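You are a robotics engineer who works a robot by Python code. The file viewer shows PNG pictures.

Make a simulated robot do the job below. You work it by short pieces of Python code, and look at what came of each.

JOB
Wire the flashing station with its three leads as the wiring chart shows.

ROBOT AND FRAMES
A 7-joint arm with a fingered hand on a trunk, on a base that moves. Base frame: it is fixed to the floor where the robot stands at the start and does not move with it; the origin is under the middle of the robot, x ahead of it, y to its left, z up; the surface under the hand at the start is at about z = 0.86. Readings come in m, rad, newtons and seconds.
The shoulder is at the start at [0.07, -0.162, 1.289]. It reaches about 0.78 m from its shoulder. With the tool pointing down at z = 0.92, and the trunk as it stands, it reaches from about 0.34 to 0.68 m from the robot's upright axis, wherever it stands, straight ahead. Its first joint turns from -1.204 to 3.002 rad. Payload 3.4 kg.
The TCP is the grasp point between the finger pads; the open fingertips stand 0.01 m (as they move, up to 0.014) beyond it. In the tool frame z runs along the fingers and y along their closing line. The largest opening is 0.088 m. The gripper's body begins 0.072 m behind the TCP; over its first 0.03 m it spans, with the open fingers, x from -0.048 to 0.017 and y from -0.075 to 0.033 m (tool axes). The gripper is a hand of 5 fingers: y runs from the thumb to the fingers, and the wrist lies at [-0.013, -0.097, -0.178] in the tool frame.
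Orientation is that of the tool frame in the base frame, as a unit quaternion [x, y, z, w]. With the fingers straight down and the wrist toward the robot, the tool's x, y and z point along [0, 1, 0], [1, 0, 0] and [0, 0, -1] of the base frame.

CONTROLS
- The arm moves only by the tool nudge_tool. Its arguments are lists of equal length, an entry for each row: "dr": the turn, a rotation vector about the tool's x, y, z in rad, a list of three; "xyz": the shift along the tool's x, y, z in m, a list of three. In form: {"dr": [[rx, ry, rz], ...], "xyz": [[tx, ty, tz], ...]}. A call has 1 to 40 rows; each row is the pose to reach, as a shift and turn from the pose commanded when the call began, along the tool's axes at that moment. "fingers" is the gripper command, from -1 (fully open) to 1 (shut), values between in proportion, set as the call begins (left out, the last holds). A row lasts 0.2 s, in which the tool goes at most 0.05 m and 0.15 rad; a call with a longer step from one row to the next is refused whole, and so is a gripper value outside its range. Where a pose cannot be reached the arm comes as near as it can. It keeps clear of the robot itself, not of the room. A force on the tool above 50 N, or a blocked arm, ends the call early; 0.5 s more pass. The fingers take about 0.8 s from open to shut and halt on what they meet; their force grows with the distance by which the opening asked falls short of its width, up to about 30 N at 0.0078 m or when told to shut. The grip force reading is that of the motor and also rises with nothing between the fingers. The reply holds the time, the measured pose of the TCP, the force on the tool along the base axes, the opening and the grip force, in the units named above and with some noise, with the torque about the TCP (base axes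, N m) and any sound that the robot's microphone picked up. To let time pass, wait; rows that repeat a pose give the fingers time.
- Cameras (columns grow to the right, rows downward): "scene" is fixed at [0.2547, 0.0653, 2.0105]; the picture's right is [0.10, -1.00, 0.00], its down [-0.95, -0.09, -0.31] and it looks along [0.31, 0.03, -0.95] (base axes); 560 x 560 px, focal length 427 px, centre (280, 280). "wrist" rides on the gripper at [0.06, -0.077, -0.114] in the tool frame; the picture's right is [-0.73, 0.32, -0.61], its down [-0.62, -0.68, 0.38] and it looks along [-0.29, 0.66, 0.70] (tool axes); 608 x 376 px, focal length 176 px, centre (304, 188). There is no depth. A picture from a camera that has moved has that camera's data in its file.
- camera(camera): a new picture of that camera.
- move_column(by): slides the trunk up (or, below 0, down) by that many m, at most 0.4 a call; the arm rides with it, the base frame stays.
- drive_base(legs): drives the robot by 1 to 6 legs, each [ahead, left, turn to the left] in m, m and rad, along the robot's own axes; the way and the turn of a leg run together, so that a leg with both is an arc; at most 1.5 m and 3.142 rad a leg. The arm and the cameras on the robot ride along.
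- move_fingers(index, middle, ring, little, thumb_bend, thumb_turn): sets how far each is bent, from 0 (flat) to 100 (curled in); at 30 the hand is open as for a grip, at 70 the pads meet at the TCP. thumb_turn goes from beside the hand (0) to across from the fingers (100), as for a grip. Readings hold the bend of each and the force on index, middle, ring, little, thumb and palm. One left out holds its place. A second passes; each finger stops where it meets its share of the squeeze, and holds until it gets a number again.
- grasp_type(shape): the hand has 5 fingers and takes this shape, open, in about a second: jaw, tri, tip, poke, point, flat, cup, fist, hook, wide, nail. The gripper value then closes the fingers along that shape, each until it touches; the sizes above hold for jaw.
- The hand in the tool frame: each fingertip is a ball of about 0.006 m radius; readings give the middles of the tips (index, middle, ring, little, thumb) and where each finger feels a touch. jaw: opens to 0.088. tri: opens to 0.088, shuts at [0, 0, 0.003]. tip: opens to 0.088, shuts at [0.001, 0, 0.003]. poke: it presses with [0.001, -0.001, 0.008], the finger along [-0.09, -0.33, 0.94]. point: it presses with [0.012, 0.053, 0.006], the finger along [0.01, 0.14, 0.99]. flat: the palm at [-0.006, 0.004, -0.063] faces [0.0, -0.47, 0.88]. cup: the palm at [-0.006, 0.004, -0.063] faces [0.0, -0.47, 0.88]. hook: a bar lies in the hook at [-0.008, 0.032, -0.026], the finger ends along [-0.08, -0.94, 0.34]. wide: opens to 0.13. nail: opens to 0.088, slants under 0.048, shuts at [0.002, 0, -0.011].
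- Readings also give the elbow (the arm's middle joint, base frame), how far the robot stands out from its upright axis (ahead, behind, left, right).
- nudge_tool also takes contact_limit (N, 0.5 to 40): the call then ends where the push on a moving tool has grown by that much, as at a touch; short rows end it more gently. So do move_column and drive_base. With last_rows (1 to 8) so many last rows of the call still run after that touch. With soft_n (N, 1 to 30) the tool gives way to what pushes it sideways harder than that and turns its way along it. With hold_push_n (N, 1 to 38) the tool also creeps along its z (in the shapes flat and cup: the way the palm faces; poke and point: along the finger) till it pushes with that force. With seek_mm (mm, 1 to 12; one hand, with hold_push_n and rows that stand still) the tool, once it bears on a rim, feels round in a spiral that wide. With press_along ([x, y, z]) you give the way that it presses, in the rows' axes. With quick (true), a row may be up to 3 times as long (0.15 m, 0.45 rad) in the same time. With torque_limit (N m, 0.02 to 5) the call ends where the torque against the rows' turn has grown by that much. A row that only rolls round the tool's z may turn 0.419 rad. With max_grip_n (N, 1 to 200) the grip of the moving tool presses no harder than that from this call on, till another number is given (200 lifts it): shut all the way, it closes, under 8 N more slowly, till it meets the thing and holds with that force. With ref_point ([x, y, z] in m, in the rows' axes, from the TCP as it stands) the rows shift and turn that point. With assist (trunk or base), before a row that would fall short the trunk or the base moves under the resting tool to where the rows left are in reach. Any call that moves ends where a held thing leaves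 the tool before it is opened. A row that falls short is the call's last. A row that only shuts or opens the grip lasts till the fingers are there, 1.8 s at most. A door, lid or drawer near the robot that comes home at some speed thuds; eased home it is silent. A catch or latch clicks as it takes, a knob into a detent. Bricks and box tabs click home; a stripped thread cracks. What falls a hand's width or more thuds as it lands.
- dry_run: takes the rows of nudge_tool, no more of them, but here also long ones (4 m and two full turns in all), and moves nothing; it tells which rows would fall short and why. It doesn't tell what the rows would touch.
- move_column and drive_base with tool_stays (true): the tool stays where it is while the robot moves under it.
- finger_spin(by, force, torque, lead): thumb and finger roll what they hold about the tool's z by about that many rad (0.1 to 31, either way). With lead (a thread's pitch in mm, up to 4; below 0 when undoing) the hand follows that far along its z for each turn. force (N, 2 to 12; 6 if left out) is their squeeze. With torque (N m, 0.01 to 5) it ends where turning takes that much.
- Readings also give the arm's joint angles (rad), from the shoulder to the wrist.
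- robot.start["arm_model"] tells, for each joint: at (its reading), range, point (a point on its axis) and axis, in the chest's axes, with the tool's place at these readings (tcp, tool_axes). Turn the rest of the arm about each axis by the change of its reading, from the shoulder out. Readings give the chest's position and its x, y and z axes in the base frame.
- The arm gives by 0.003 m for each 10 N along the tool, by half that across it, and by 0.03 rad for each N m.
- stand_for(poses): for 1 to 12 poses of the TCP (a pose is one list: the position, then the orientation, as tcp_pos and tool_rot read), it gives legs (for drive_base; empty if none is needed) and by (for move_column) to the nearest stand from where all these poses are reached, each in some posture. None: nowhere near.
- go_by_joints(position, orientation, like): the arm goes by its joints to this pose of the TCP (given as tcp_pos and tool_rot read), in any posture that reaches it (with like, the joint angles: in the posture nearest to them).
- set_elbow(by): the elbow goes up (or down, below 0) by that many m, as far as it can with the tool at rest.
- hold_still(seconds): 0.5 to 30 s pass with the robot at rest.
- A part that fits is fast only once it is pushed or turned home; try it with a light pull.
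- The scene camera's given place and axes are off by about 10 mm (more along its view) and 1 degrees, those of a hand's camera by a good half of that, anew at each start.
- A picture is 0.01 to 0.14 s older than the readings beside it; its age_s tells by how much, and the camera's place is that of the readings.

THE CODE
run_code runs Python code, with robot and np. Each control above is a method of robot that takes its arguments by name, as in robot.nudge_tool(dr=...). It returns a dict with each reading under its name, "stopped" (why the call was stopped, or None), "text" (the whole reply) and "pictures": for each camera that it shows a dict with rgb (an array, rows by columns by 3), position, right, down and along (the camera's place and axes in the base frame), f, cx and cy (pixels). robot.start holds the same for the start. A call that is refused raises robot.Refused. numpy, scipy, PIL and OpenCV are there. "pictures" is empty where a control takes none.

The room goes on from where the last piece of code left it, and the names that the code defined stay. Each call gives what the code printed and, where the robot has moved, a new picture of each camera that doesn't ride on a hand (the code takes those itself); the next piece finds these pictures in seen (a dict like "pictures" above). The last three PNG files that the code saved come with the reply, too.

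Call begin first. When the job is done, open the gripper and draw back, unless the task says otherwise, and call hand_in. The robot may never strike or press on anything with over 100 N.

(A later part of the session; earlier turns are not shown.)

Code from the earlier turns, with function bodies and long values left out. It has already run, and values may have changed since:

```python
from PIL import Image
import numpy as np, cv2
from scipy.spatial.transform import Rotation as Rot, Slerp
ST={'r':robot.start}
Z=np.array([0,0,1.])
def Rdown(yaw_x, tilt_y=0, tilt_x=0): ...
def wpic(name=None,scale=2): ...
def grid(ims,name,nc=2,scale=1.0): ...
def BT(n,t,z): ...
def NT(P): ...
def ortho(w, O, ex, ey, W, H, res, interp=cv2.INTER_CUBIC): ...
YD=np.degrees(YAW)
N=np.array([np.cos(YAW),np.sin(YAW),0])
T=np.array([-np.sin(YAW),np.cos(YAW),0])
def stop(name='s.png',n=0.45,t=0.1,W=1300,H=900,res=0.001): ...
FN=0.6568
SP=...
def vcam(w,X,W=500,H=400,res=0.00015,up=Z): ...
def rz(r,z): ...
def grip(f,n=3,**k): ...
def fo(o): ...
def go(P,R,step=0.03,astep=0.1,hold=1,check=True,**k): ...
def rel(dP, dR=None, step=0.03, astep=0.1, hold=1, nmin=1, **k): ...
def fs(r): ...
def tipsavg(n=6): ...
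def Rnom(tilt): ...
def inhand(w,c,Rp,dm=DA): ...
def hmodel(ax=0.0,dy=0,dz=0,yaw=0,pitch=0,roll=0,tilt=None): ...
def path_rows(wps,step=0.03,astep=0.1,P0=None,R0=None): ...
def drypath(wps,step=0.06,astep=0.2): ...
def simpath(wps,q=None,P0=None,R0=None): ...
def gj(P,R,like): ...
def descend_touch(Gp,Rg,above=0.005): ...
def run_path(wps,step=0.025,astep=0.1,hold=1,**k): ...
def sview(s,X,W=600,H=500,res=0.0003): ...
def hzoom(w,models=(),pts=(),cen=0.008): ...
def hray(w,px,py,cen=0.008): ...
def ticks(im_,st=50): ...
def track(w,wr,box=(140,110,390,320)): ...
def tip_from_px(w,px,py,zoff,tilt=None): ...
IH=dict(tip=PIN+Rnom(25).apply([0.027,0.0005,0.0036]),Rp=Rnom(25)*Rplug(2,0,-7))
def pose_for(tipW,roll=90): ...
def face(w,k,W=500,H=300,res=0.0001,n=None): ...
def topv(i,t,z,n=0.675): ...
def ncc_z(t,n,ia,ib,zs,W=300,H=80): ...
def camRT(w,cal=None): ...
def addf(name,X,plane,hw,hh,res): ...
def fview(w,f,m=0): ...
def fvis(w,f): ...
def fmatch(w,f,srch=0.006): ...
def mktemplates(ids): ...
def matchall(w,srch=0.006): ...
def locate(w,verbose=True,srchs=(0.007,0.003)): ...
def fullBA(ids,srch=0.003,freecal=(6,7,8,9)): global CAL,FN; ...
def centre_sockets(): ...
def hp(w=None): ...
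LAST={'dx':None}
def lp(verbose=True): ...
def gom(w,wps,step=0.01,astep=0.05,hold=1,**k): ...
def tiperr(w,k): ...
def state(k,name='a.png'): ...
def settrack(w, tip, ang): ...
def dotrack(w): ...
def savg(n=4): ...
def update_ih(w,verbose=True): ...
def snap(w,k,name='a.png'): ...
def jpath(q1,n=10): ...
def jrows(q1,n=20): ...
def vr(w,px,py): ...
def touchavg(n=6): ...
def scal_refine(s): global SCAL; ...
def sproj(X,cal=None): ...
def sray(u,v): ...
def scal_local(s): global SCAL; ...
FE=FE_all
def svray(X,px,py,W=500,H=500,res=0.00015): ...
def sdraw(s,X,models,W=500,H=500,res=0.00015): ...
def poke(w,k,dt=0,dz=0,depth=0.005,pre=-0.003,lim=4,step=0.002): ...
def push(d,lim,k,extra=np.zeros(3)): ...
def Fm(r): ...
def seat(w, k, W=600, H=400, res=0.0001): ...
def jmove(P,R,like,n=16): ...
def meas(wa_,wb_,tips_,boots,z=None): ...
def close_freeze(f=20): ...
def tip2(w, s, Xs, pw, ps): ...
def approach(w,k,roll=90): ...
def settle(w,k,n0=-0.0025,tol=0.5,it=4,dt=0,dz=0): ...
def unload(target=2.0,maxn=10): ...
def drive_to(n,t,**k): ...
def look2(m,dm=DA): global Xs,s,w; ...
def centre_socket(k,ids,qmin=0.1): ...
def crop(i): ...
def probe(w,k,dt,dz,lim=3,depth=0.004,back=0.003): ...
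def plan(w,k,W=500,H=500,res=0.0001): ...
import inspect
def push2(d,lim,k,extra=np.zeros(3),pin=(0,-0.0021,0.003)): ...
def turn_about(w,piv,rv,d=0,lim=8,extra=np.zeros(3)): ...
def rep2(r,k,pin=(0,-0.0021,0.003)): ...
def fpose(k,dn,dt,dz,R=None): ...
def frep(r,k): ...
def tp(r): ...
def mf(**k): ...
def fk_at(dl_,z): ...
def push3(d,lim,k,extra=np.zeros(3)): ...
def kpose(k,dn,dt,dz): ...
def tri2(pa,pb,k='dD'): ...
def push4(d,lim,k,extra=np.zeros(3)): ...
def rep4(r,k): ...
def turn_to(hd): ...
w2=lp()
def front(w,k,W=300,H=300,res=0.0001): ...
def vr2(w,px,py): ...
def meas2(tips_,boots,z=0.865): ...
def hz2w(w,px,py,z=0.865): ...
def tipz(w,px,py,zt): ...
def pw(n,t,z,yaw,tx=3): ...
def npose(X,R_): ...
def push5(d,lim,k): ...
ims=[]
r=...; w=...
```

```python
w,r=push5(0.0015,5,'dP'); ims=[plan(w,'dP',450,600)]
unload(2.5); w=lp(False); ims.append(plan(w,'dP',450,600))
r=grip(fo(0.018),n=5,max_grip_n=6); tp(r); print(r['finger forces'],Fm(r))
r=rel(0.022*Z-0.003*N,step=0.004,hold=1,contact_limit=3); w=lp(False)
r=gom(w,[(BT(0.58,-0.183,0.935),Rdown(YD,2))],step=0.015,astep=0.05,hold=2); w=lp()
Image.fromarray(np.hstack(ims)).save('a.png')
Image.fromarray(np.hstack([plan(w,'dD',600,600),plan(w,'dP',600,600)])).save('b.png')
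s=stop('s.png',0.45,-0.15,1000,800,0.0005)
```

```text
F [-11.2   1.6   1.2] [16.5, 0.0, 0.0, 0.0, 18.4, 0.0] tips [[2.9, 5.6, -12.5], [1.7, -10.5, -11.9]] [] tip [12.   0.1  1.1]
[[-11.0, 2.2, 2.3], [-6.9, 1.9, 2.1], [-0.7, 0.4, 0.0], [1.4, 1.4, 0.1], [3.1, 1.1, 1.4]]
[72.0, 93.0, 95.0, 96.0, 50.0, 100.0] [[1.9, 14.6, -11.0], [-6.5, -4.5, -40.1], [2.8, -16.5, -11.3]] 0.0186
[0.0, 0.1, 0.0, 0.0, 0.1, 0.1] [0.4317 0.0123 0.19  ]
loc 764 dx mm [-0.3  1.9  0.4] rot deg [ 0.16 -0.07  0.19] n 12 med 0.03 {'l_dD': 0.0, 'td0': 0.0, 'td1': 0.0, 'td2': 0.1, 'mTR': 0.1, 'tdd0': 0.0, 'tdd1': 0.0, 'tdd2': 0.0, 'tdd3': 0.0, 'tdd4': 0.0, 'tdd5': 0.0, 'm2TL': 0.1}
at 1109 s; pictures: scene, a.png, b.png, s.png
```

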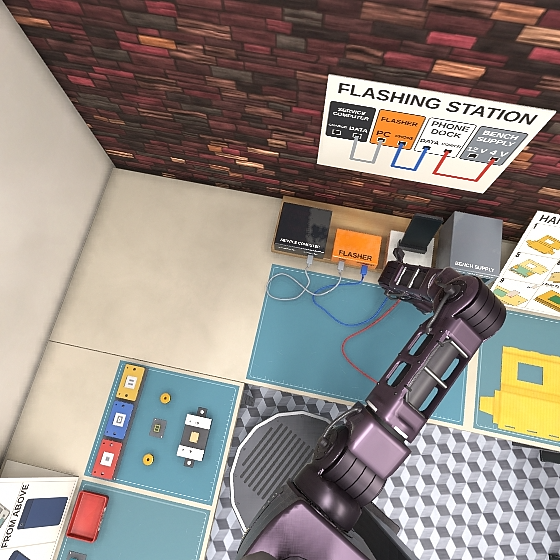

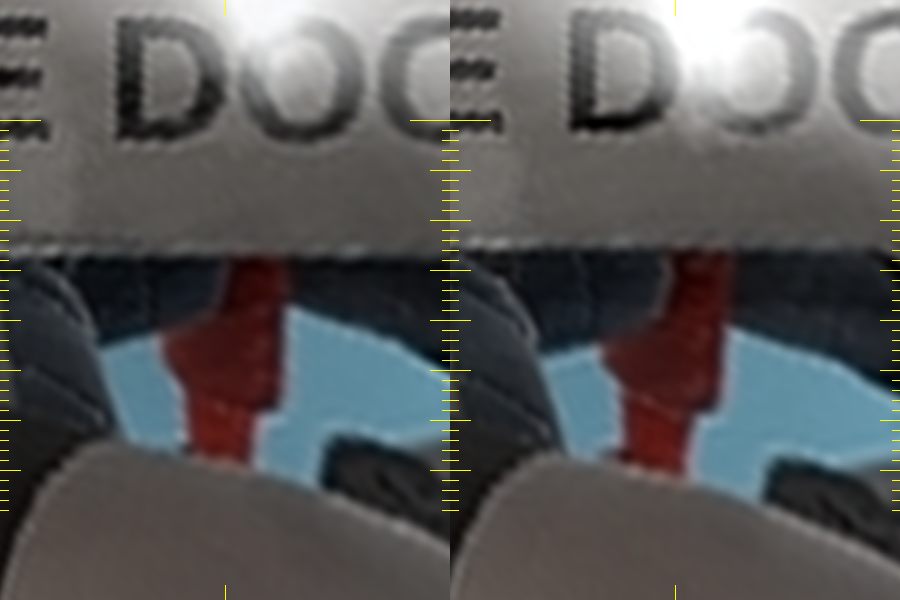

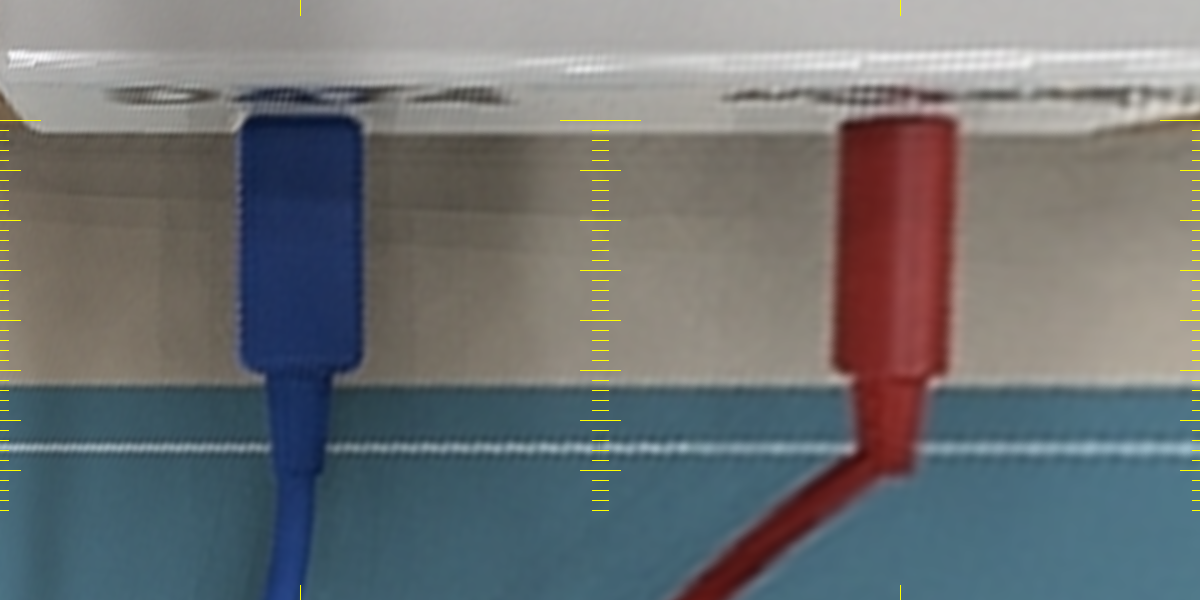

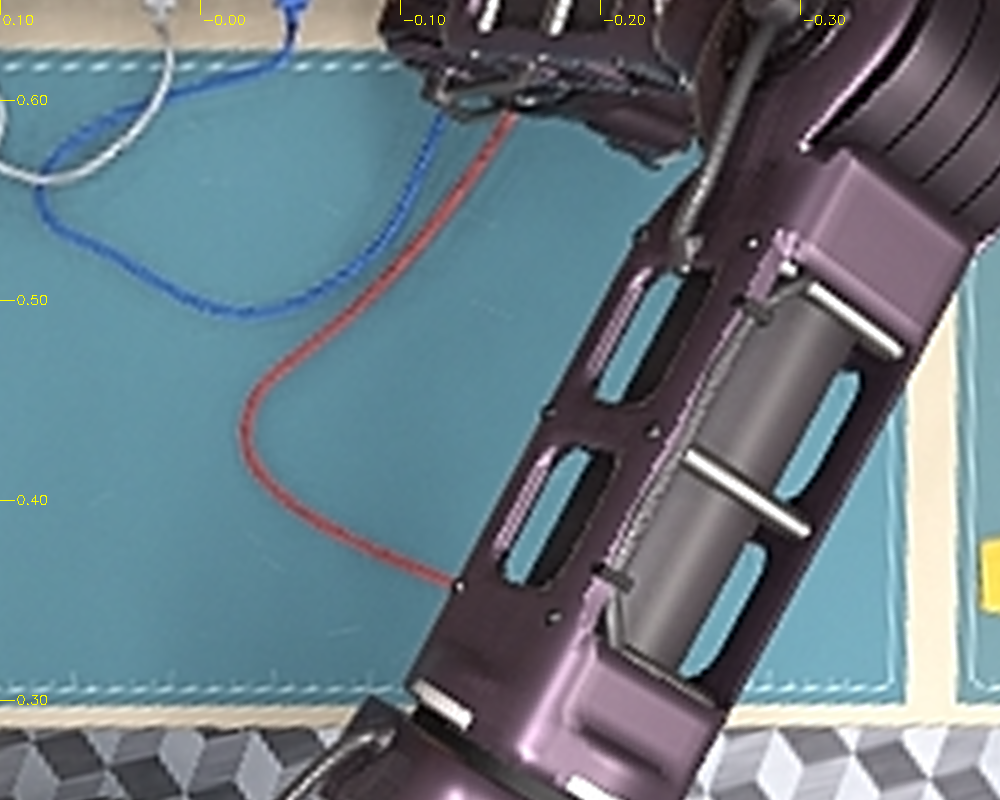

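```python
r=grip(fo(0.021),n=3,max_grip_n=5)
wps3=[(BT(0.50,-0.21,0.95),Rdown(-30,3)),(BT(0.42,-0.22,0.94),Rdown(-65,3)),(BT(0.335,-0.20,0.90),Rdown(-100,3))]
print(drypath(wps3)); r=run_path(wps3,hold=2)
wa=wpic(); wa['dx']=None
r=go(BT(0.28,-0.195,0.89),Rdown(-100,3),step=0.02,hold=2); wb=wpic(); wb['dx']=None
Xc=BT(0.315,-0.232,0.864)
Image.fromarray(np.hstack([ticks(vcam(wa,Xc,500,500,0.0002)),ticks(vcam(wb,Xc,500,500,0.0002))])).resize((1800,900),Image.LANCZOS).save('a.png')
```

```text
(11, 'every row is in reach')
[ 0.5004 -0.2095  0.9515] [0.248, 1.894, -1.478, 1.84, -1.614, 0.981, -0.031] 0.1 [0.5, 0.4, -0.2]
[ 0.4223 -0.2237  0.9433] [0.302, 1.922, -1.679, 1.874, -1.199, 0.846, 0.155] 0.0 [-1.1, -0.2, 0.6]
[ 0.3344 -0.1979  0.8996] [0.368, 1.81, -1.958, 1.927, -0.702, 0.531, 0.223] 0.0 [0.2, 0.0, 0.9]
at 1118 s; pictures: scene, a.png
```

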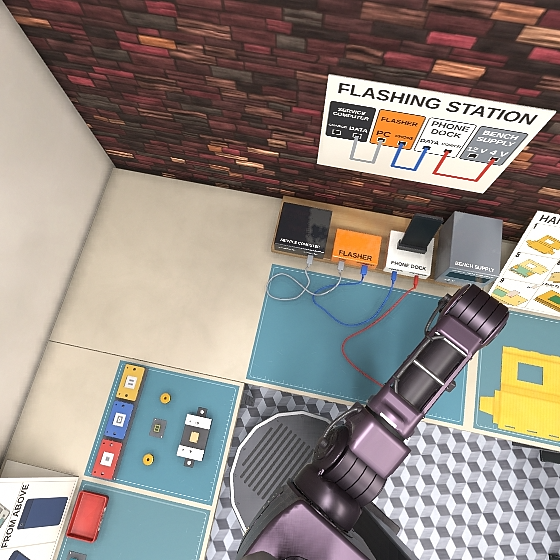

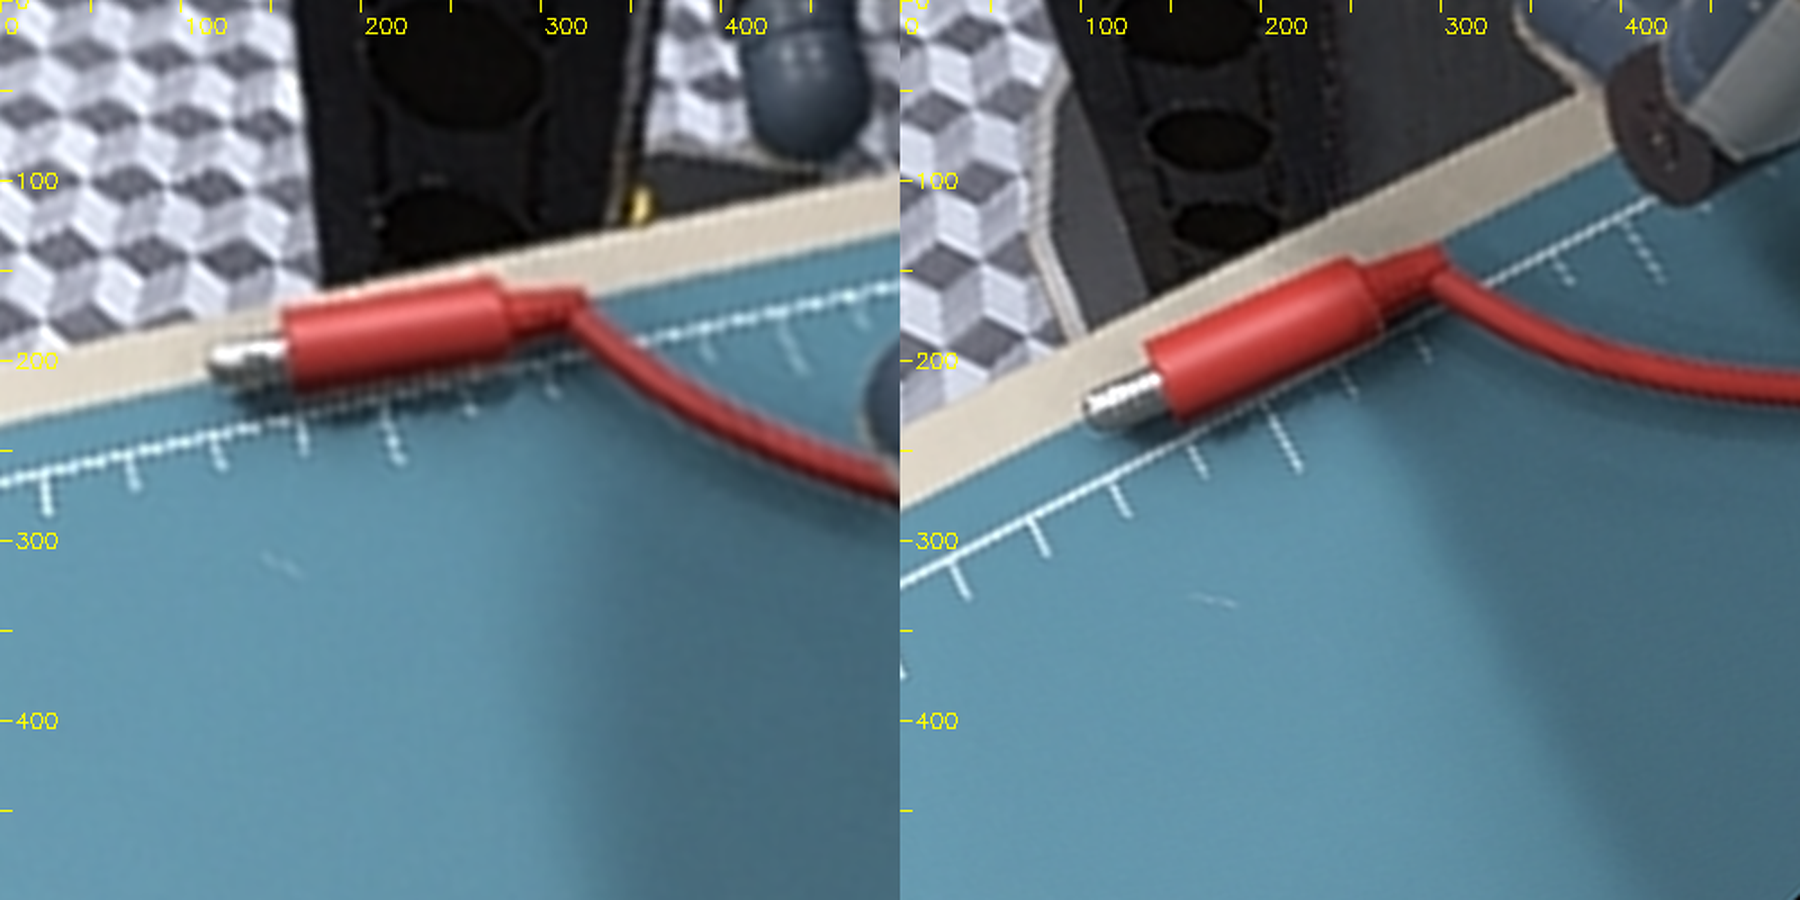

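```python
a2,b2,y2=meas2([(113,204),(101,232)],[(324,170),(304,146)],z=0.864)
print('edge',NT(rz(vr2(wb,200,141),0.859)),NT(rz(vr2(wa,250,146),0.859)))
d1=(a2-b2)/np.linalg.norm(a2-b2); dl=np.cross(Z,d1)
r=grip(fo(0.019),n=4,max_grip_n=5); tp(r); ft=np.array(r['fingertips']); NP=(ft[0]+ft[4])/2
Gp=a2-d1*(0.0093+0.0145)+0.002*dl; Rg=Rdown(y2,1,-0.5)
w=wb
r=gom(w,[npose(Gp+0.025*Z,Rg)],step=0.015,hold=1); w=wpic(); w['dx']=None
r=gom(w,[npose(Gp+0.014*Z,Rg)],step=0.005,hold=2,contact_limit=2.5); w=wpic(); w['dx']=None; P,R=hp(w); print(NT(P+R.apply(NP)-Gp)*1000,r['finger forces'])
Image.fromarray(ticks(hzoom(w,pts=[a2,b2,Gp]))).save('a.png')
```

```text
tri [ 0.2977 -0.2563  0.865 ] [ 0.3017 -0.212   0.8664] [0. 0.] [0.0002 0.0002] 0.044501199461180155
[ 0.2973 -0.2564  0.864 ] [ 0.3008 -0.2111  0.864 ] 0.045439259257775644 yaw -101.37282893100965
edge [ 0.2869 -0.2287  0.859 ] [ 0.2859 -0.224   0.859 ]
[71.0, 93.0, 95.0, 96.0, 50.0, 100.0] [[1.5, 16.0, -10.5], [-6.5, -4.5, -40.1], [1.6, -15.9, -10.7]] 0.0203
[-0.0711 -2.231  13.5441] [0.1, 0.0, 0.0, 0.0, 0.0, 0.0]
at 1121 s; pictures: scene, a.png
```

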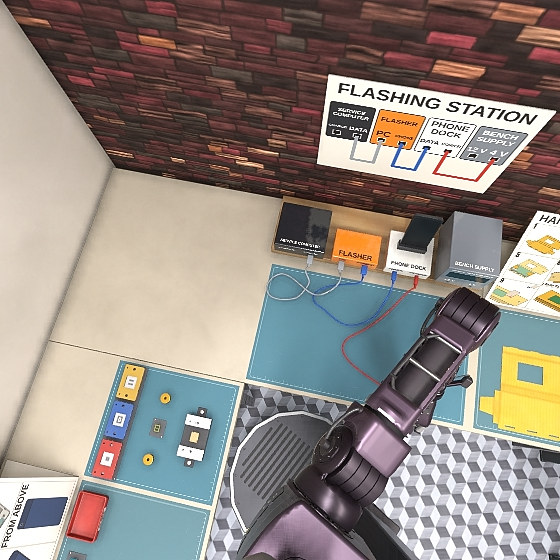

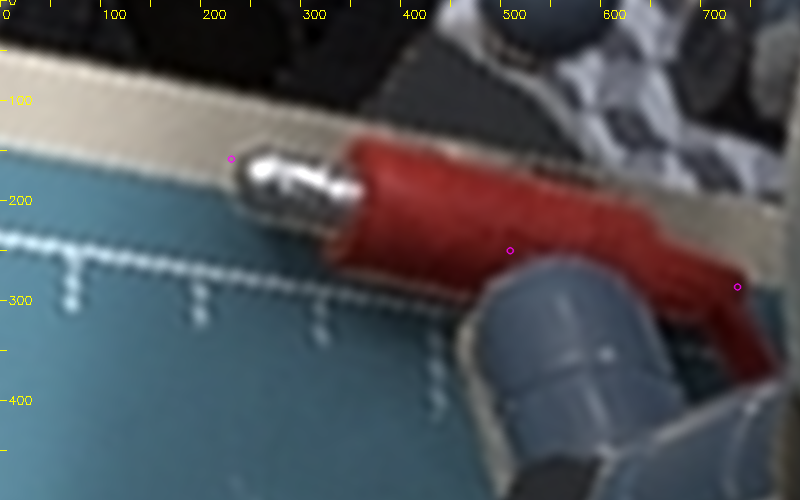

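```python
Gp=Gp+0.002*dl
r=gom(w,[npose(Gp+0.0045*Z,Rg)],step=0.003,hold=1,contact_limit=2.5); w=wpic(); w['dx']=None; P,R=hp(w); print(NT(P+R.apply(NP)-Gp)*1000,r['finger forces'])
Gp=Gp+0.006*dl
r=gom(w,[npose(Gp+0.0035*Z,Rg)],step=0.002,hold=1,contact_limit=2.5); w=wpic(); w['dx']=None; P,R=hp(w); print(NT(P+R.apply(NP)-Gp)*1000,r['finger forces'])
r=rel(-0.006*Z-0.002*dl,step=0.001,hold=0,contact_limit=2); print(r['finger forces'])
r=grip(fo(0.019),n=4,hold_push_n=3); print(r['finger forces'],Fm(r)); w=wpic(); w['dx']=None; P,R=hp(w); print(NT(P+R.apply(NP))); i0=ticks(hzoom(w))
Image.fromarray(i0).save('a.png')
```

```text
[-1.2627 -0.1534  5.4945] [0.0, 0.0, 0.0, 0.1, 0.0, 0.0]
[0.7053 0.7854 2.9451] [0.2, 0.1, 0.0, 0.0, 0.0, 0.0]
STOPPED stopped in row 5: the force on the tool changed by as much as was asked; the commanded pos [0.5, 0.4, -0.3]
[0.9, 0.0, 0.0, 0.0, 0.0, 0.0]
[1.8, 0.0, 0.1, 0.1, 0.2, 0.0] [-0.0886 -0.5951  1.62  ]
[ 0.3087 -0.2321  0.8635]
at 1126 s; pictures: scene, a.png
```

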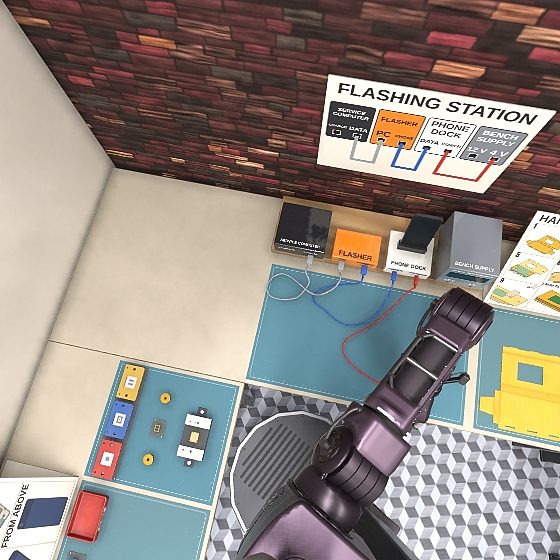

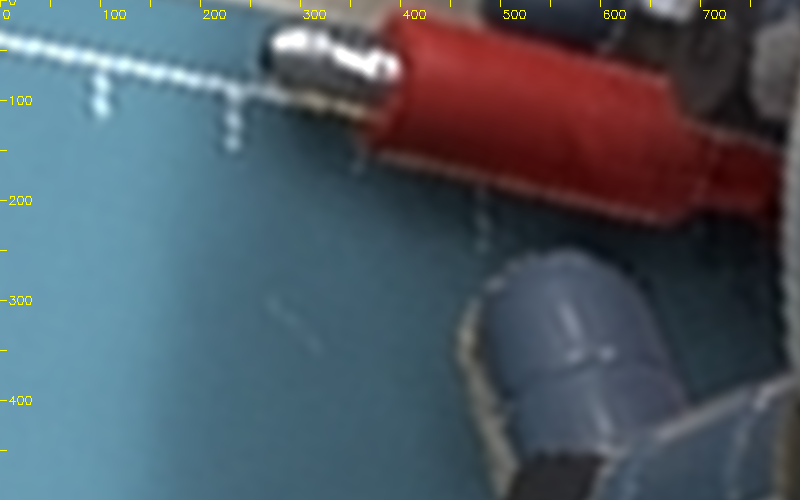

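```python
P,R=hp(w); R1=R*Rot.from_euler('x',-1.0,degrees=True)
r=gom(w,[npose(P+R.apply(NP),R1)],step=0.002,hold=1)
r=grip(fo(0.019),n=4,hold_push_n=3); print(r['finger forces'],Fm(r))
r=grip(1,n=7,max_grip_n=5,hold_push_n=3); fs(r); tp(r)
w=wpic(); w['dx']=None; i1=ticks(hzoom(w)); P,R=hp(w); print(NT(P+R.apply(NP)))
r=rel(0.005*Z+0.004*N,step=0.006,hold=2); tp(r)
ta=touchavg(4); r=ST['r']; tp(r); print(r['finger forces'],(ta[[0,2]]*1000).round(1).tolist())
w=wpic(); w['dx']=None; i2=ticks(hzoom(w))
Image.fromarray(np.hstack([i1,i2])).save('a.png')
```

```text
[1.9, 0.1, 0.0, 0.1, 0.1, 0.0] [0.2702 0.3452 3.27  ]
{'opening': 0.0078, 'grip_force': 4.2, 'finger forces': [6.6, 0.0, 0.1, 0.0, 5.5, 0.0], 'contact_force': [0.5, -0.7, 4.6], 'mean force': [-0.21, 0.59, 1.97]} [0.0027, 0.0069, -0.0104] [0.0016, -0.0119, -0.0118] [('touch', [[0.0034, 0.0051, -0.009], None, None, None, [0.0021, -0.0082, -0.0093]])]
[75.0, 98.0, 99.0, 100.0, 50.0, 100.0] [[2.7, 6.9, -10.4], [-7.2, -2.7, -45.8], [1.6, -11.9, -11.8]] 0.0078
[ 0.3083 -0.2327  0.8641]
[74.0, 99.0, 100.0, 100.0, 50.0, 100.0] [[2.6, 7.8, -11.4], [-7.5, -2.0, -47.4], [1.6, -11.9, -11.8]] 0.0066
[74.0, 99.0, 100.0, 100.0, 50.0, 100.0] [[2.6, 7.8, -11.4], [-7.5, -2.0, -47.4], [1.6, -11.9, -11.8]] 0.0066
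[3.6, 0.0, 0.0, 0.0, 3.6, 0.0] [[3.3, 4.0, -11.3], [1.9, -7.2, -11.0]]
at 1133 s; pictures: scene, a.png
```

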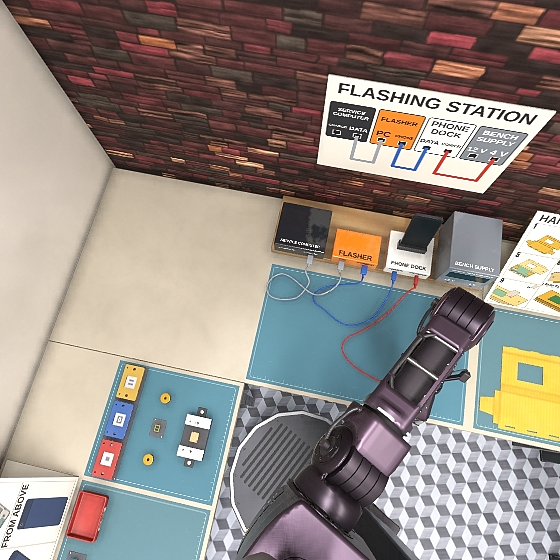

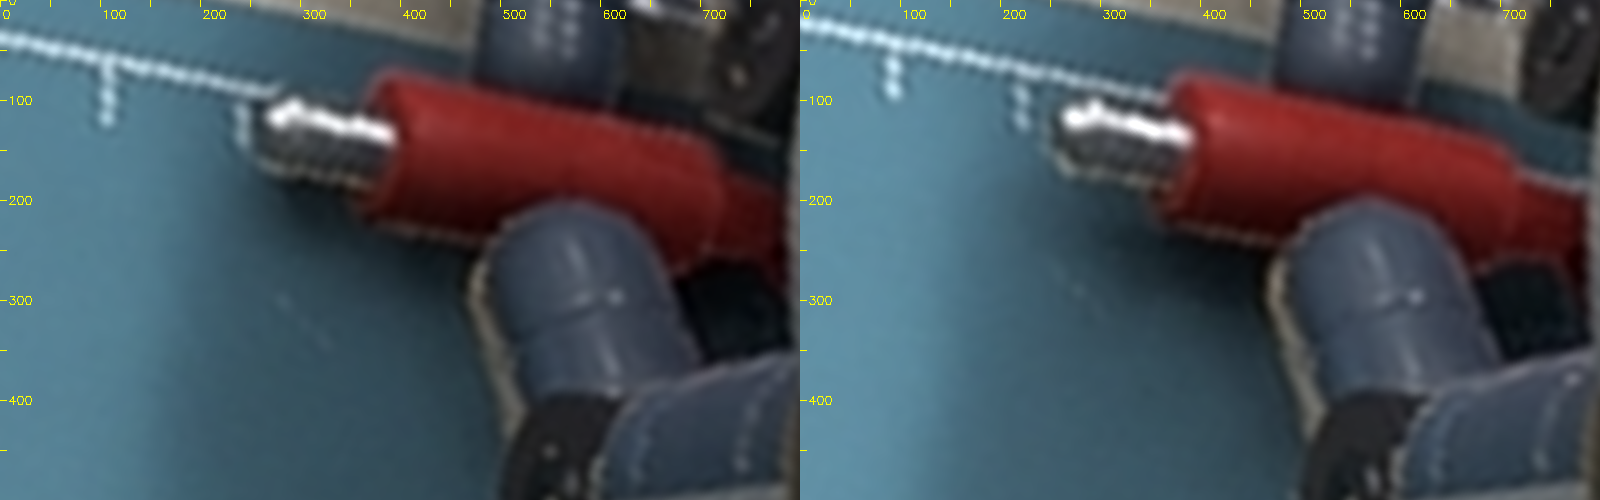

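```python
r=rel(0.03*N+0.002*Z,step=0.008,hold=0); 
r=grip(1,n=5,max_grip_n=11); tp(r); print(r['finger forces'])
im_=ortho(w2,BT(FN,-0.30,0.95),-T,-Z,800,700,0.00025,cv2.INTER_LANCZOS4)[0].copy()
for z in np.arange(0.87,1.04,0.01):
    y=int(round(349.5-(z-0.95)/0.00025)); cv2.line(im_,(0,y),(30,y),(255,255,0),1); cv2.putText(im_,'%.2f'%z,(32,y+4),cv2.FONT_HERSHEY_SIMPLEX,0.45,(255,255,0),1)
Image.fromarray(im_).save('a.png')
def pwn(n,t,z,yaw,roll=0):
    R_=Rot.from_rotvec(np.radians(roll)*np.array([np.cos(np.radians(yaw)),np.sin(np.radians(yaw)),0]))*Rdown(yaw,1); return npose(BT(n,t,z),R_)
wpc=[pwn(0.38,-0.255,0.873,-80),pwn(0.44,-0.285,0.873,-55),pwn(0.50,-0.31,0.874,-30),pwn(0.54,-0.325,0.876,YD-3,5),pwn(0.555,-0.326,0.89,YD-3,35)]
simpath(wpc+[pwn(0.642,-0.326,0.905,YD-3,35)]); print(drypath(wpc+[pwn(0.642,-0.326,0.905,YD-3,35)]))
for rl in (0,20,35,45):
    P_,R_=pwn(0.641,-0.326,0.9052,YD-3,rl); print(rl,'camera',NT(P_+R_.apply([0.06,-0.077,-0.114])),'body',NT(P_+R_.apply([0.02,0,-0.08])))
```

```text
[75.0, 100.0, 100.0, 100.0, 50.0, 100.0] [[3.6, 7.4, -10.6], [-6.9, -1.2, -48.6], [1.7, -11.3, -11.9]] 0.0049
[9.7, 0.0, 0.0, 0.1, 9.4, 0.0]
[ 0.42  1.65 -2.08  1.61 -0.72  0.61 -0.12] 0.0 elbow [ 0.45 -0.17  1.3 ] wrist [ 0.47 -0.21  1.04]
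[ 0.41  1.63 -2.02  1.49 -1.07  0.67 -0.21] 0.0 elbow [ 0.45 -0.17  1.29] wrist [ 0.5  -0.21  1.04]
[ 0.4   1.61 -2.01  1.38 -1.37  0.63 -0.36] 0.0 elbow [ 0.45 -0.17  1.29] wrist [ 0.52 -0.21  1.04]
[ 0.37  1.62 -2.05  1.31 -1.47  0.39 -0.58] 0.0 elbow [ 0.45 -0.17  1.29] wrist [ 0.53 -0.24  1.05]
[ 0.3   1.48 -2.52  0.95  0.98  0.75 -2.71] 0.0001 elbow [ 0.44 -0.17  1.25] wrist [ 0.54 -0.34  1.08]
[-0.26  1.18 -2.52  0.1   1.26  1.2  -2.2 ] 0.0581 elbow [ 0.4  -0.2   1.18] wrist [ 0.6  -0.33  1.09]
(15, 'would fall short: row 15 (row 15: the arm is stretched; short by 0.028 m and 0.0 rad; the last pose is in reach with the trunk moved by -0.1 m; with assist the robot looks for a place from which the rows are in reach)')
0 camera [ 0.7016 -0.252   1.0096] body [ 0.6582 -0.3269  0.9749]
20 camera [ 0.6995 -0.2923  1.0297] body [ 0.657  -0.3507  0.9707]
35 camera [ 0.6977 -0.3257  1.0349] body [ 0.6561 -0.3668  0.9623]
45 camera [ 0.6965 -0.3483  1.0335] body [ 0.6556 -0.3761  0.9545]
at 1135 s; pictures: scene, a.png
```

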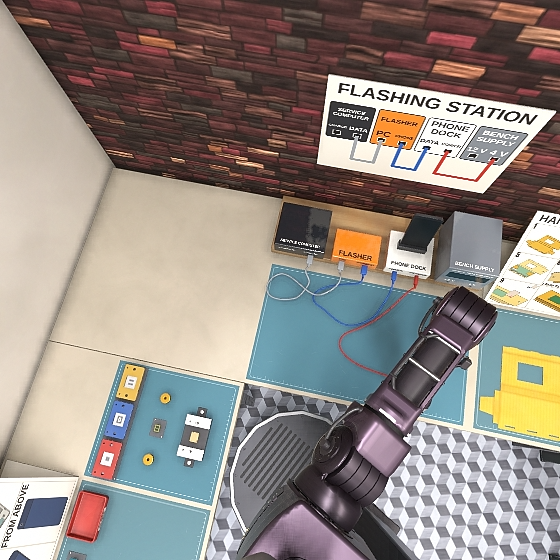

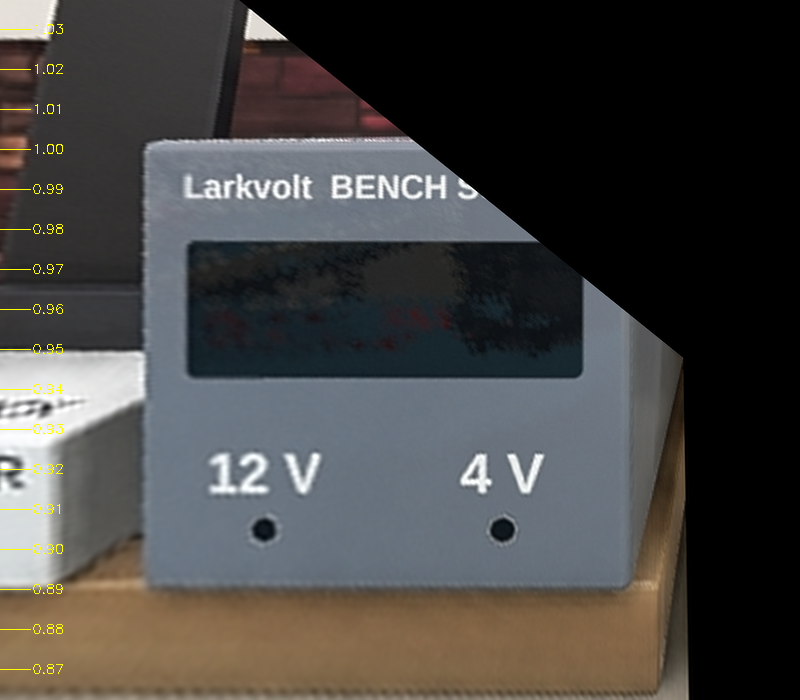

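```python
wpc=[pwn(0.38,-0.255,0.873,-80),pwn(0.44,-0.28,0.873,-55),pwn(0.48,-0.30,0.873,-30),pwn(0.52,-0.315,0.873,YD-3)]
def Rv4(roll,tilt,yaw=0): return Rot.from_rotvec(np.radians(roll)*N)*Rdown(YD+yaw,tilt)
for rl,tl in ((0,20),(12,20),(15,22)):
    R_=Rv4(rl,tl,-3); P_,_=npose(SP['V4']-0.014*N,R_); print(rl,tl,'camera',NT(P_+R_.apply([0.06,-0.077,-0.114])),'body',NT(P_+R_.apply([0.02,0,-0.05])))
    simpath([wpc[-1],npose(BT(0.52,-0.315,0.865),Rdown(YD-3,tl)),(P_,R_)])
for wp in wpc:
    r=go(*wp,step=0.012,astep=0.07,hold=0); print(r['finger forces'],r['stopped'],r['joint angles'])
LAST['dx']=None; w=lp(); tp(r)
Image.fromarray(ticks(hzoom(w))).save('a.png'); s=stop('s.png',0.45,-0.15,1000,800,0.0005)
```

```text
0 20 camera [ 0.6645 -0.2498  1.0224] body [ 0.6448 -0.3259  0.9486]
[ 0.38  1.62 -2.01  1.43 -1.8   0.52 -0.25] 0.0 elbow [ 0.45 -0.17  1.29] wrist [ 0.51 -0.22  1.04]
[ 0.35  1.56 -2.09  1.56 -2.59  0.62  0.75] 0.0 elbow [ 0.45 -0.16  1.27] wrist [ 0.45 -0.21  1.02]
[ 0.42  1.58 -1.98  1.12 -1.84  0.47 -0.16] 0.0 elbow [ 0.45 -0.16  1.28] wrist [ 0.58 -0.23  1.06]
12 20 camera [ 0.6645 -0.2758  1.0356] body [ 0.6448 -0.3349  0.9476]
[ 0.38  1.62 -2.01  1.43 -1.8   0.52 -0.25] 0.0 elbow [ 0.45 -0.17  1.29] wrist [ 0.51 -0.22  1.04]
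[ 0.35  1.56 -2.09  1.56 -2.59  0.62  0.75] 0.0 elbow [ 0.45 -0.16  1.27] wrist [ 0.45 -0.21  1.02]
[ 0.34  1.6  -2.02  1.07 -1.17  0.2  -0.72] 0.0001 elbow [ 0.45 -0.17  1.29] wrist [ 0.58 -0.26  1.08]
15 22 camera [ 0.6604 -0.2827  1.0387] body [ 0.6432 -0.3371  0.9472]
[ 0.38  1.62 -2.01  1.43 -1.8   0.52 -0.25] 0.0 elbow [ 0.45 -0.17  1.29] wrist [ 0.51 -0.22  1.04]
[ 0.35  1.56 -2.09  1.57 -2.64  0.65  0.83] 0.0001 elbow [ 0.45 -0.16  1.27] wrist [ 0.45 -0.21  1.01]
[ 0.32  1.6  -2.04  1.08 -0.92  0.13 -0.92] 0.0002 elbow [ 0.45 -0.17  1.29] wrist [ 0.57 -0.27  1.08]
[9.8, 0.0, 0.0, 0.1, 9.5, 0.1] None [0.407, 1.655, -2.063, 1.6, -0.709, 0.623, -0.124]
[9.7, 0.1, 0.0, 0.1, 9.5, 0.0] None [0.382, 1.639, -1.979, 1.508, -1.101, 0.67, -0.176]
[9.6, 0.0, 0.0, 0.1, 9.4, 0.0] None [0.344, 1.641, -1.946, 1.492, -1.499, 0.613, -0.215]
[9.6, 0.0, 0.1, 0.0, 9.4, 0.0] None [0.307, 1.63, -1.943, 1.449, -1.827, 0.522, -0.225]
loc 791 dx mm [1.8 3.2 0.5] rot deg [-0.4   0.14 -0.45] n 3 med 0.28 {'s_V4': 0.1, 'mTR': 0.3, 'm2TL': 0.6}
[75.0, 100.0, 100.0, 100.0, 50.0, 100.0] [[3.6, 7.4, -10.6], [-6.9, -1.2, -48.6], [2.7, -11.3, -12.2]] 0.0048
at 1142 s; pictures: scene, a.png, s.png
```

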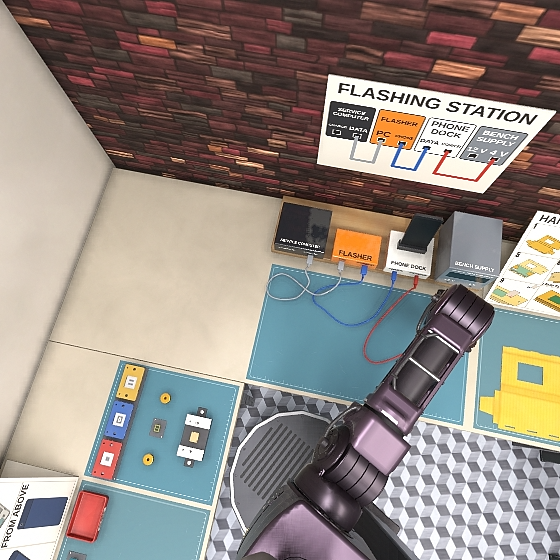

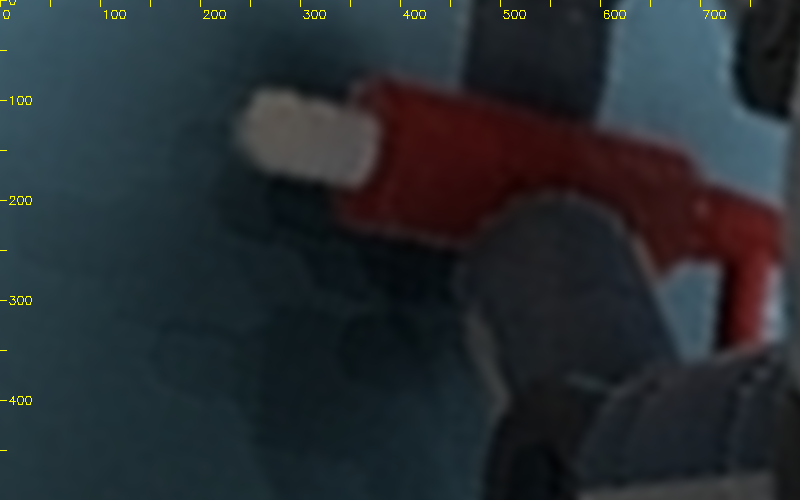

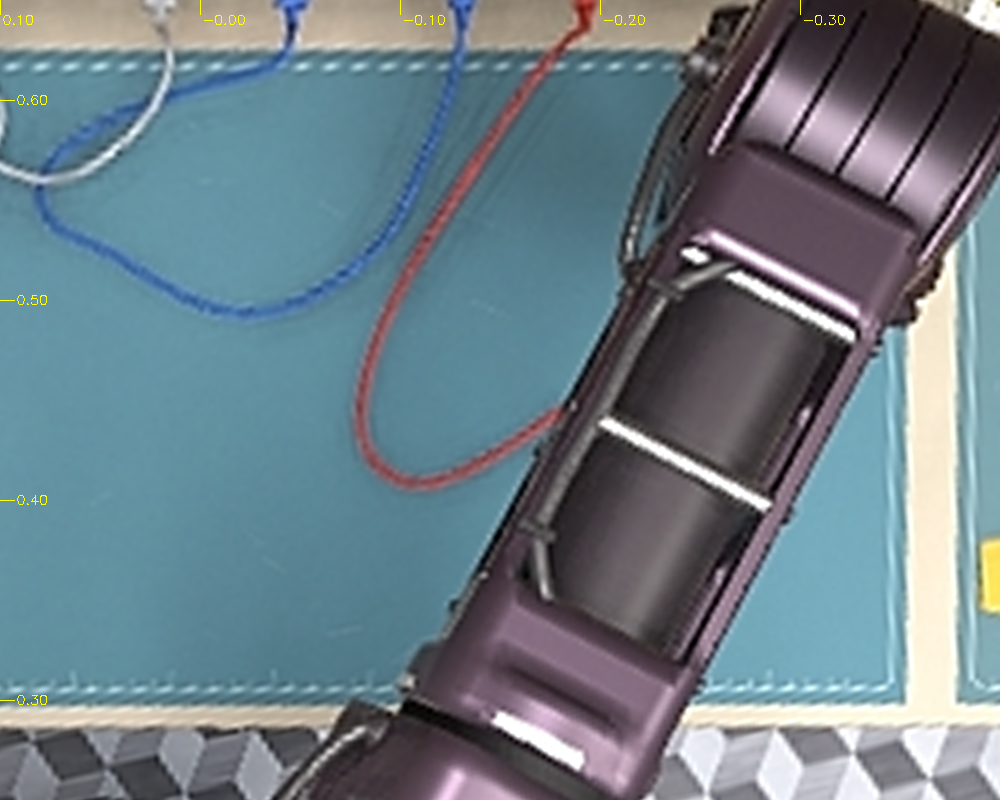

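```python
ta=touchavg(2); NP=(ta[0]+ta[2])/2; print(NP)
w=wpic(); w['dx']=None
r=gom(w,[npose(BT(0.55,-0.32,0.870),Rdown(YD-3,1))],step=0.012,hold=1)
r=rel(-0.008*Z,step=0.001,hold=0,contact_limit=2); print(Fm(r),r['finger forces'])
r=grip(1,n=4,max_grip_n=5); tp(r); print(Fm(r),r['finger forces'])
w=wpic(); w['dx']=None; P,R=hp(w); X0=P+R.apply(NP); print(NT(X0)); ims=[ticks(hzoom(w))]
for tl in (7,14,20):
    r=gom(w,[npose(X0,Rdown(YD-3,tl))],step=0.002,astep=0.03,hold=1,contact_limit=5)
    w=wpic(); w['dx']=None; P,R=hp(w); print(tl,NT(P+R.apply(NP)),Fm(r),r['finger forces'],r.get('touch')); ims.append(ticks(hzoom(w)))
grid(ims,'a.png',2)
```

```text
[ 0.0036 -0.0018 -0.0108]
STOPPED stopped in row 9: the force on the tool changed by as much as was asked; the commanded pos [0.5, 0.4, 0.6]
[0.4479 0.4576 0.6   ] [9.2, 0.1, 0.1, 0.0, 9.5, 0.0]
[75.0, 100.0, 100.0, 100.0, 50.0, 100.0] [[3.4, 7.2, -10.6], [-6.7, -2.1, -48.6], [1.5, -11.6, -12.3]] 0.0062
[-0.1002  0.0784  1.1   ] [5.1, 0.2, 0.0, 0.1, 4.9, 0.1]
[ 0.5495 -0.3227  0.8652]
7 [ 0.549  -0.3202  0.8657] [ 1.225  -0.9588  2.6   ] [5.7, 0.0, 0.0, 0.1, 4.8, 0.0] [[0.0027, 0.0037, -0.0107], None, None, None, [0.0015, -0.0066, -0.0111]]
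14 [ 0.5491 -0.3236  0.8658] [-0.0363  0.2978  1.7   ] [4.4, 0.1, 0.0, 0.0, 6.0, 0.0] [[0.0027, 0.0029, -0.0111], None, None, None, [0.0025, -0.0074, -0.0101]]
20 [ 0.5497 -0.3237  0.8656] [-1.1016  0.7724  4.5   ] [5.6, 0.1, 0.1, 0.0, 7.5, 0.0] [[0.0018, 0.0042, -0.0108], None, None, None, [0.0017, -0.0074, -0.0105]]
at 1153 s; pictures: scene, a.png
```

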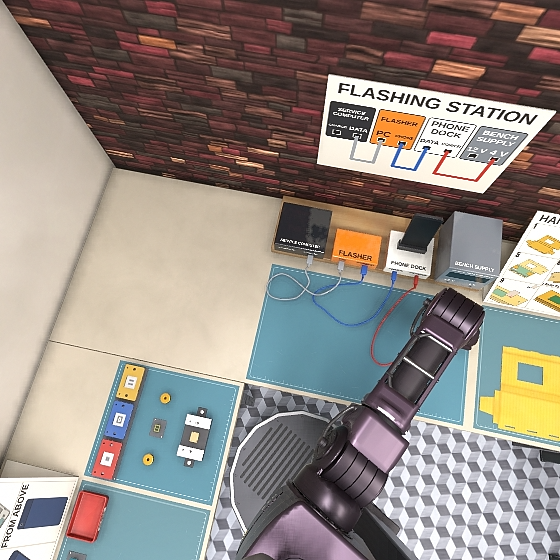

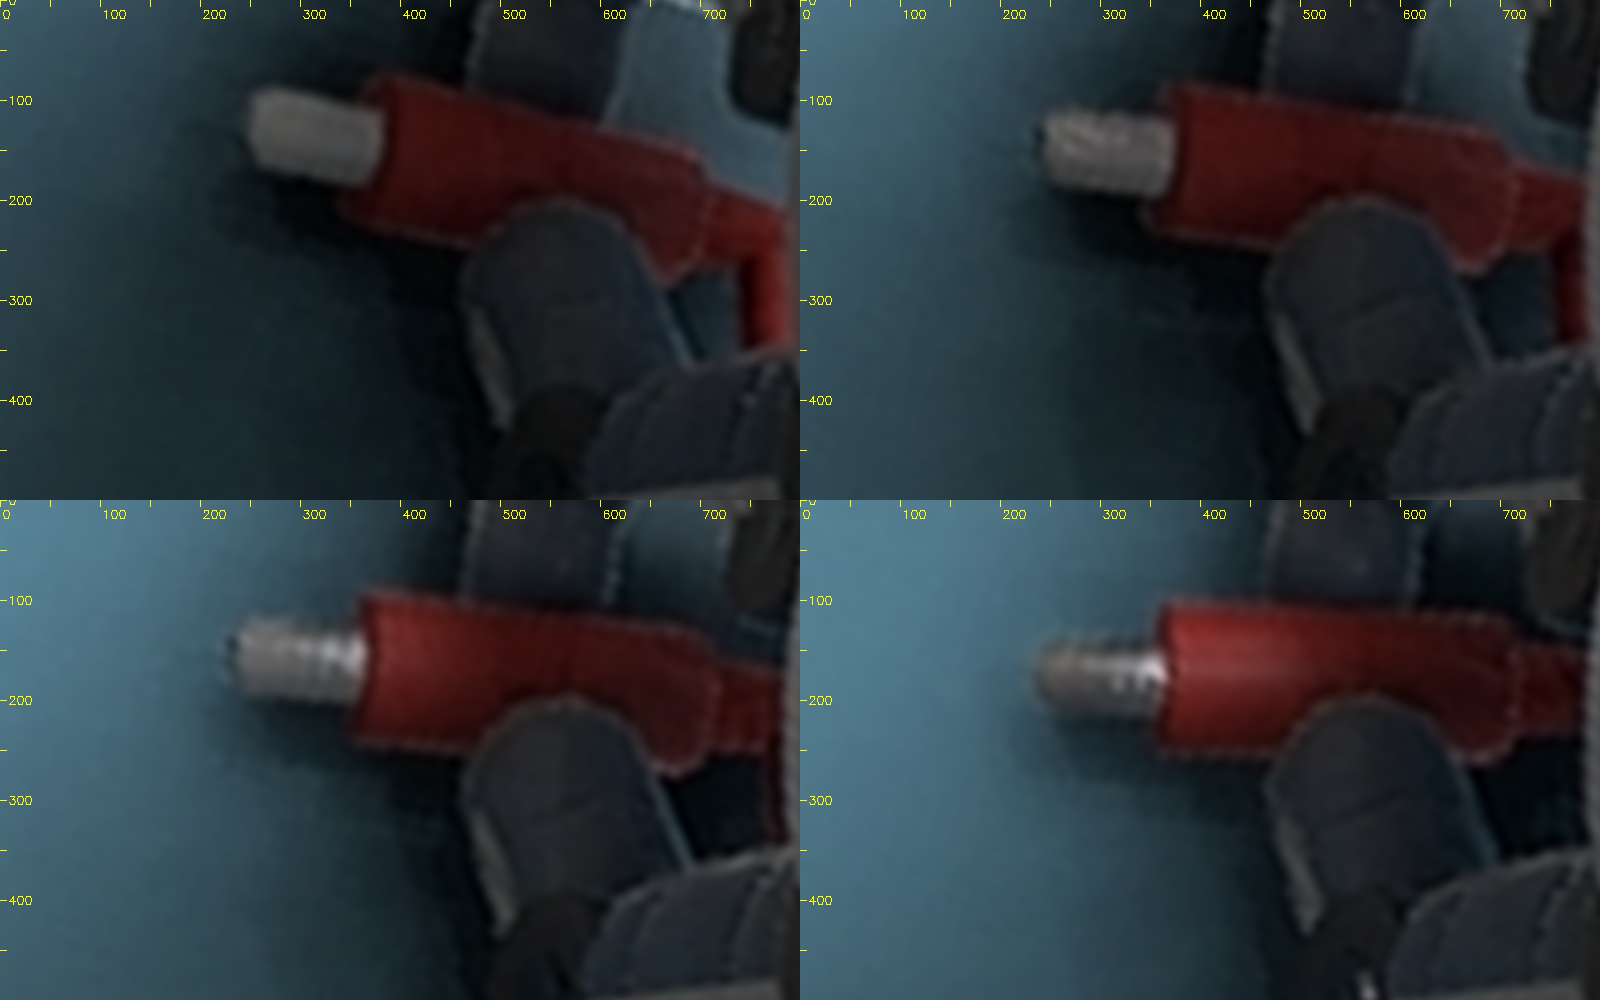

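```python
w_mat=w
X,o=None,None
P,R=hp(w); Xw=hz2w(w,230,176,P[2]+R.apply(NP)[2]); print('tip if level',(R.inv().apply(Xw-P)*1000).round(1))
r=rel(0.002*Z,step=0.002,hold=1)
r=grip(1,n=5,max_grip_n=11); tp(r); print(r['finger forces'])
r=rel(0.006*Z,step=0.004,hold=1)
r=grip(1,n=5,max_grip_n=19); tp(r); print(r['finger forces'])
ta=touchavg(6); r=ST['r']; tp(r); print(r['finger forces'],(ta[[0,2]]*1000).round(1).tolist()); NP=(ta[0]+ta[2])/2
w=lp(); Image.fromarray(ticks(hzoom(w))).save('a.png')
Image.fromarray(w['rgb']).resize((1216,752),Image.LANCZOS).save('b.png')
print({k:(f['plane'],NT(f['X']).round(3).tolist()) for k,f in FE.items() if NT(f['X'])[1]<-0.2})
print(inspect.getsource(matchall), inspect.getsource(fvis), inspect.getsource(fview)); print(FE['mTR'].keys()); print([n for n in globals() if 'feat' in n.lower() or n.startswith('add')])
```

```text
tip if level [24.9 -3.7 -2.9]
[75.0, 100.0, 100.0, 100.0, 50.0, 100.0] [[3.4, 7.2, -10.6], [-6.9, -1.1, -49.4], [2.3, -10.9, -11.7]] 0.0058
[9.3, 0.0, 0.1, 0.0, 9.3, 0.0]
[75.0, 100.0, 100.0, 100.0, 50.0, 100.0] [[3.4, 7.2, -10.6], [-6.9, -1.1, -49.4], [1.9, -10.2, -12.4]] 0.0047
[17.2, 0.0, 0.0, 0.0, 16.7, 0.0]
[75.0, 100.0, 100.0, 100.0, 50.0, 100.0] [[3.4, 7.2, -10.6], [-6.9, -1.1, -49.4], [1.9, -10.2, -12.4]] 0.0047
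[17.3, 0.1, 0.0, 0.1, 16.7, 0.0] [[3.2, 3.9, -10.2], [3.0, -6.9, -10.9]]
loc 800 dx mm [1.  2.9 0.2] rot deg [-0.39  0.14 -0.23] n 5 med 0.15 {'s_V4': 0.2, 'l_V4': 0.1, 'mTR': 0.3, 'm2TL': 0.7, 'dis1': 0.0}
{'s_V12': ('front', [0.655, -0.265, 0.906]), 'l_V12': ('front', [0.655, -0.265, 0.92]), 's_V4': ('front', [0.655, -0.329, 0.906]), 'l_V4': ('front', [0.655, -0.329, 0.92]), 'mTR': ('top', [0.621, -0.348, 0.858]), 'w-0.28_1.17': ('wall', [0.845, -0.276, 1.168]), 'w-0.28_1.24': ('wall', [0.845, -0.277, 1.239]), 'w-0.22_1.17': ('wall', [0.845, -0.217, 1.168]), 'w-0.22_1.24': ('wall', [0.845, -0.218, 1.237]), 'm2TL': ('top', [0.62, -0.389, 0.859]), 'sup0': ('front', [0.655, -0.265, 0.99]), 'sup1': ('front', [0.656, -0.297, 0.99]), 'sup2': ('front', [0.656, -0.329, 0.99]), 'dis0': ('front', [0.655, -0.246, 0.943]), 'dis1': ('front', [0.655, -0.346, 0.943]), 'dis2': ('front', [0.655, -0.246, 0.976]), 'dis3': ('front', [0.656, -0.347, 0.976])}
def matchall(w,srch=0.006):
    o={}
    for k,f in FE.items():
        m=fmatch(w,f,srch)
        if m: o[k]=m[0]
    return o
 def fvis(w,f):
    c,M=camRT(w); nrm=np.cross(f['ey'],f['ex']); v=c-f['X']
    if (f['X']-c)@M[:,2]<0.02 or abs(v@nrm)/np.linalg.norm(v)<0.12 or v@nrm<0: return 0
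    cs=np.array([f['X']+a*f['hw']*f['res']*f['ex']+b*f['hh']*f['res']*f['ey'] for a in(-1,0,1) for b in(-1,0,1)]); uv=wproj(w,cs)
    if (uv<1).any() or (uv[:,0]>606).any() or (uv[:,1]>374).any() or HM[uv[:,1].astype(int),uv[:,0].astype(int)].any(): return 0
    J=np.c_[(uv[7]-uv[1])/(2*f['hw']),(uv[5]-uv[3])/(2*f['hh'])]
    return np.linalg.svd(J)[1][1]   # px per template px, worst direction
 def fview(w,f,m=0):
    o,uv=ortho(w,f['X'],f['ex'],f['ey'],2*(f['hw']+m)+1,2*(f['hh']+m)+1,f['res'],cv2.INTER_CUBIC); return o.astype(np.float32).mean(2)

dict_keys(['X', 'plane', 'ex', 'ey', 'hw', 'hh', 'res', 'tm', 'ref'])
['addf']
at 1160 s; pictures: scene, a.png, b.png
```

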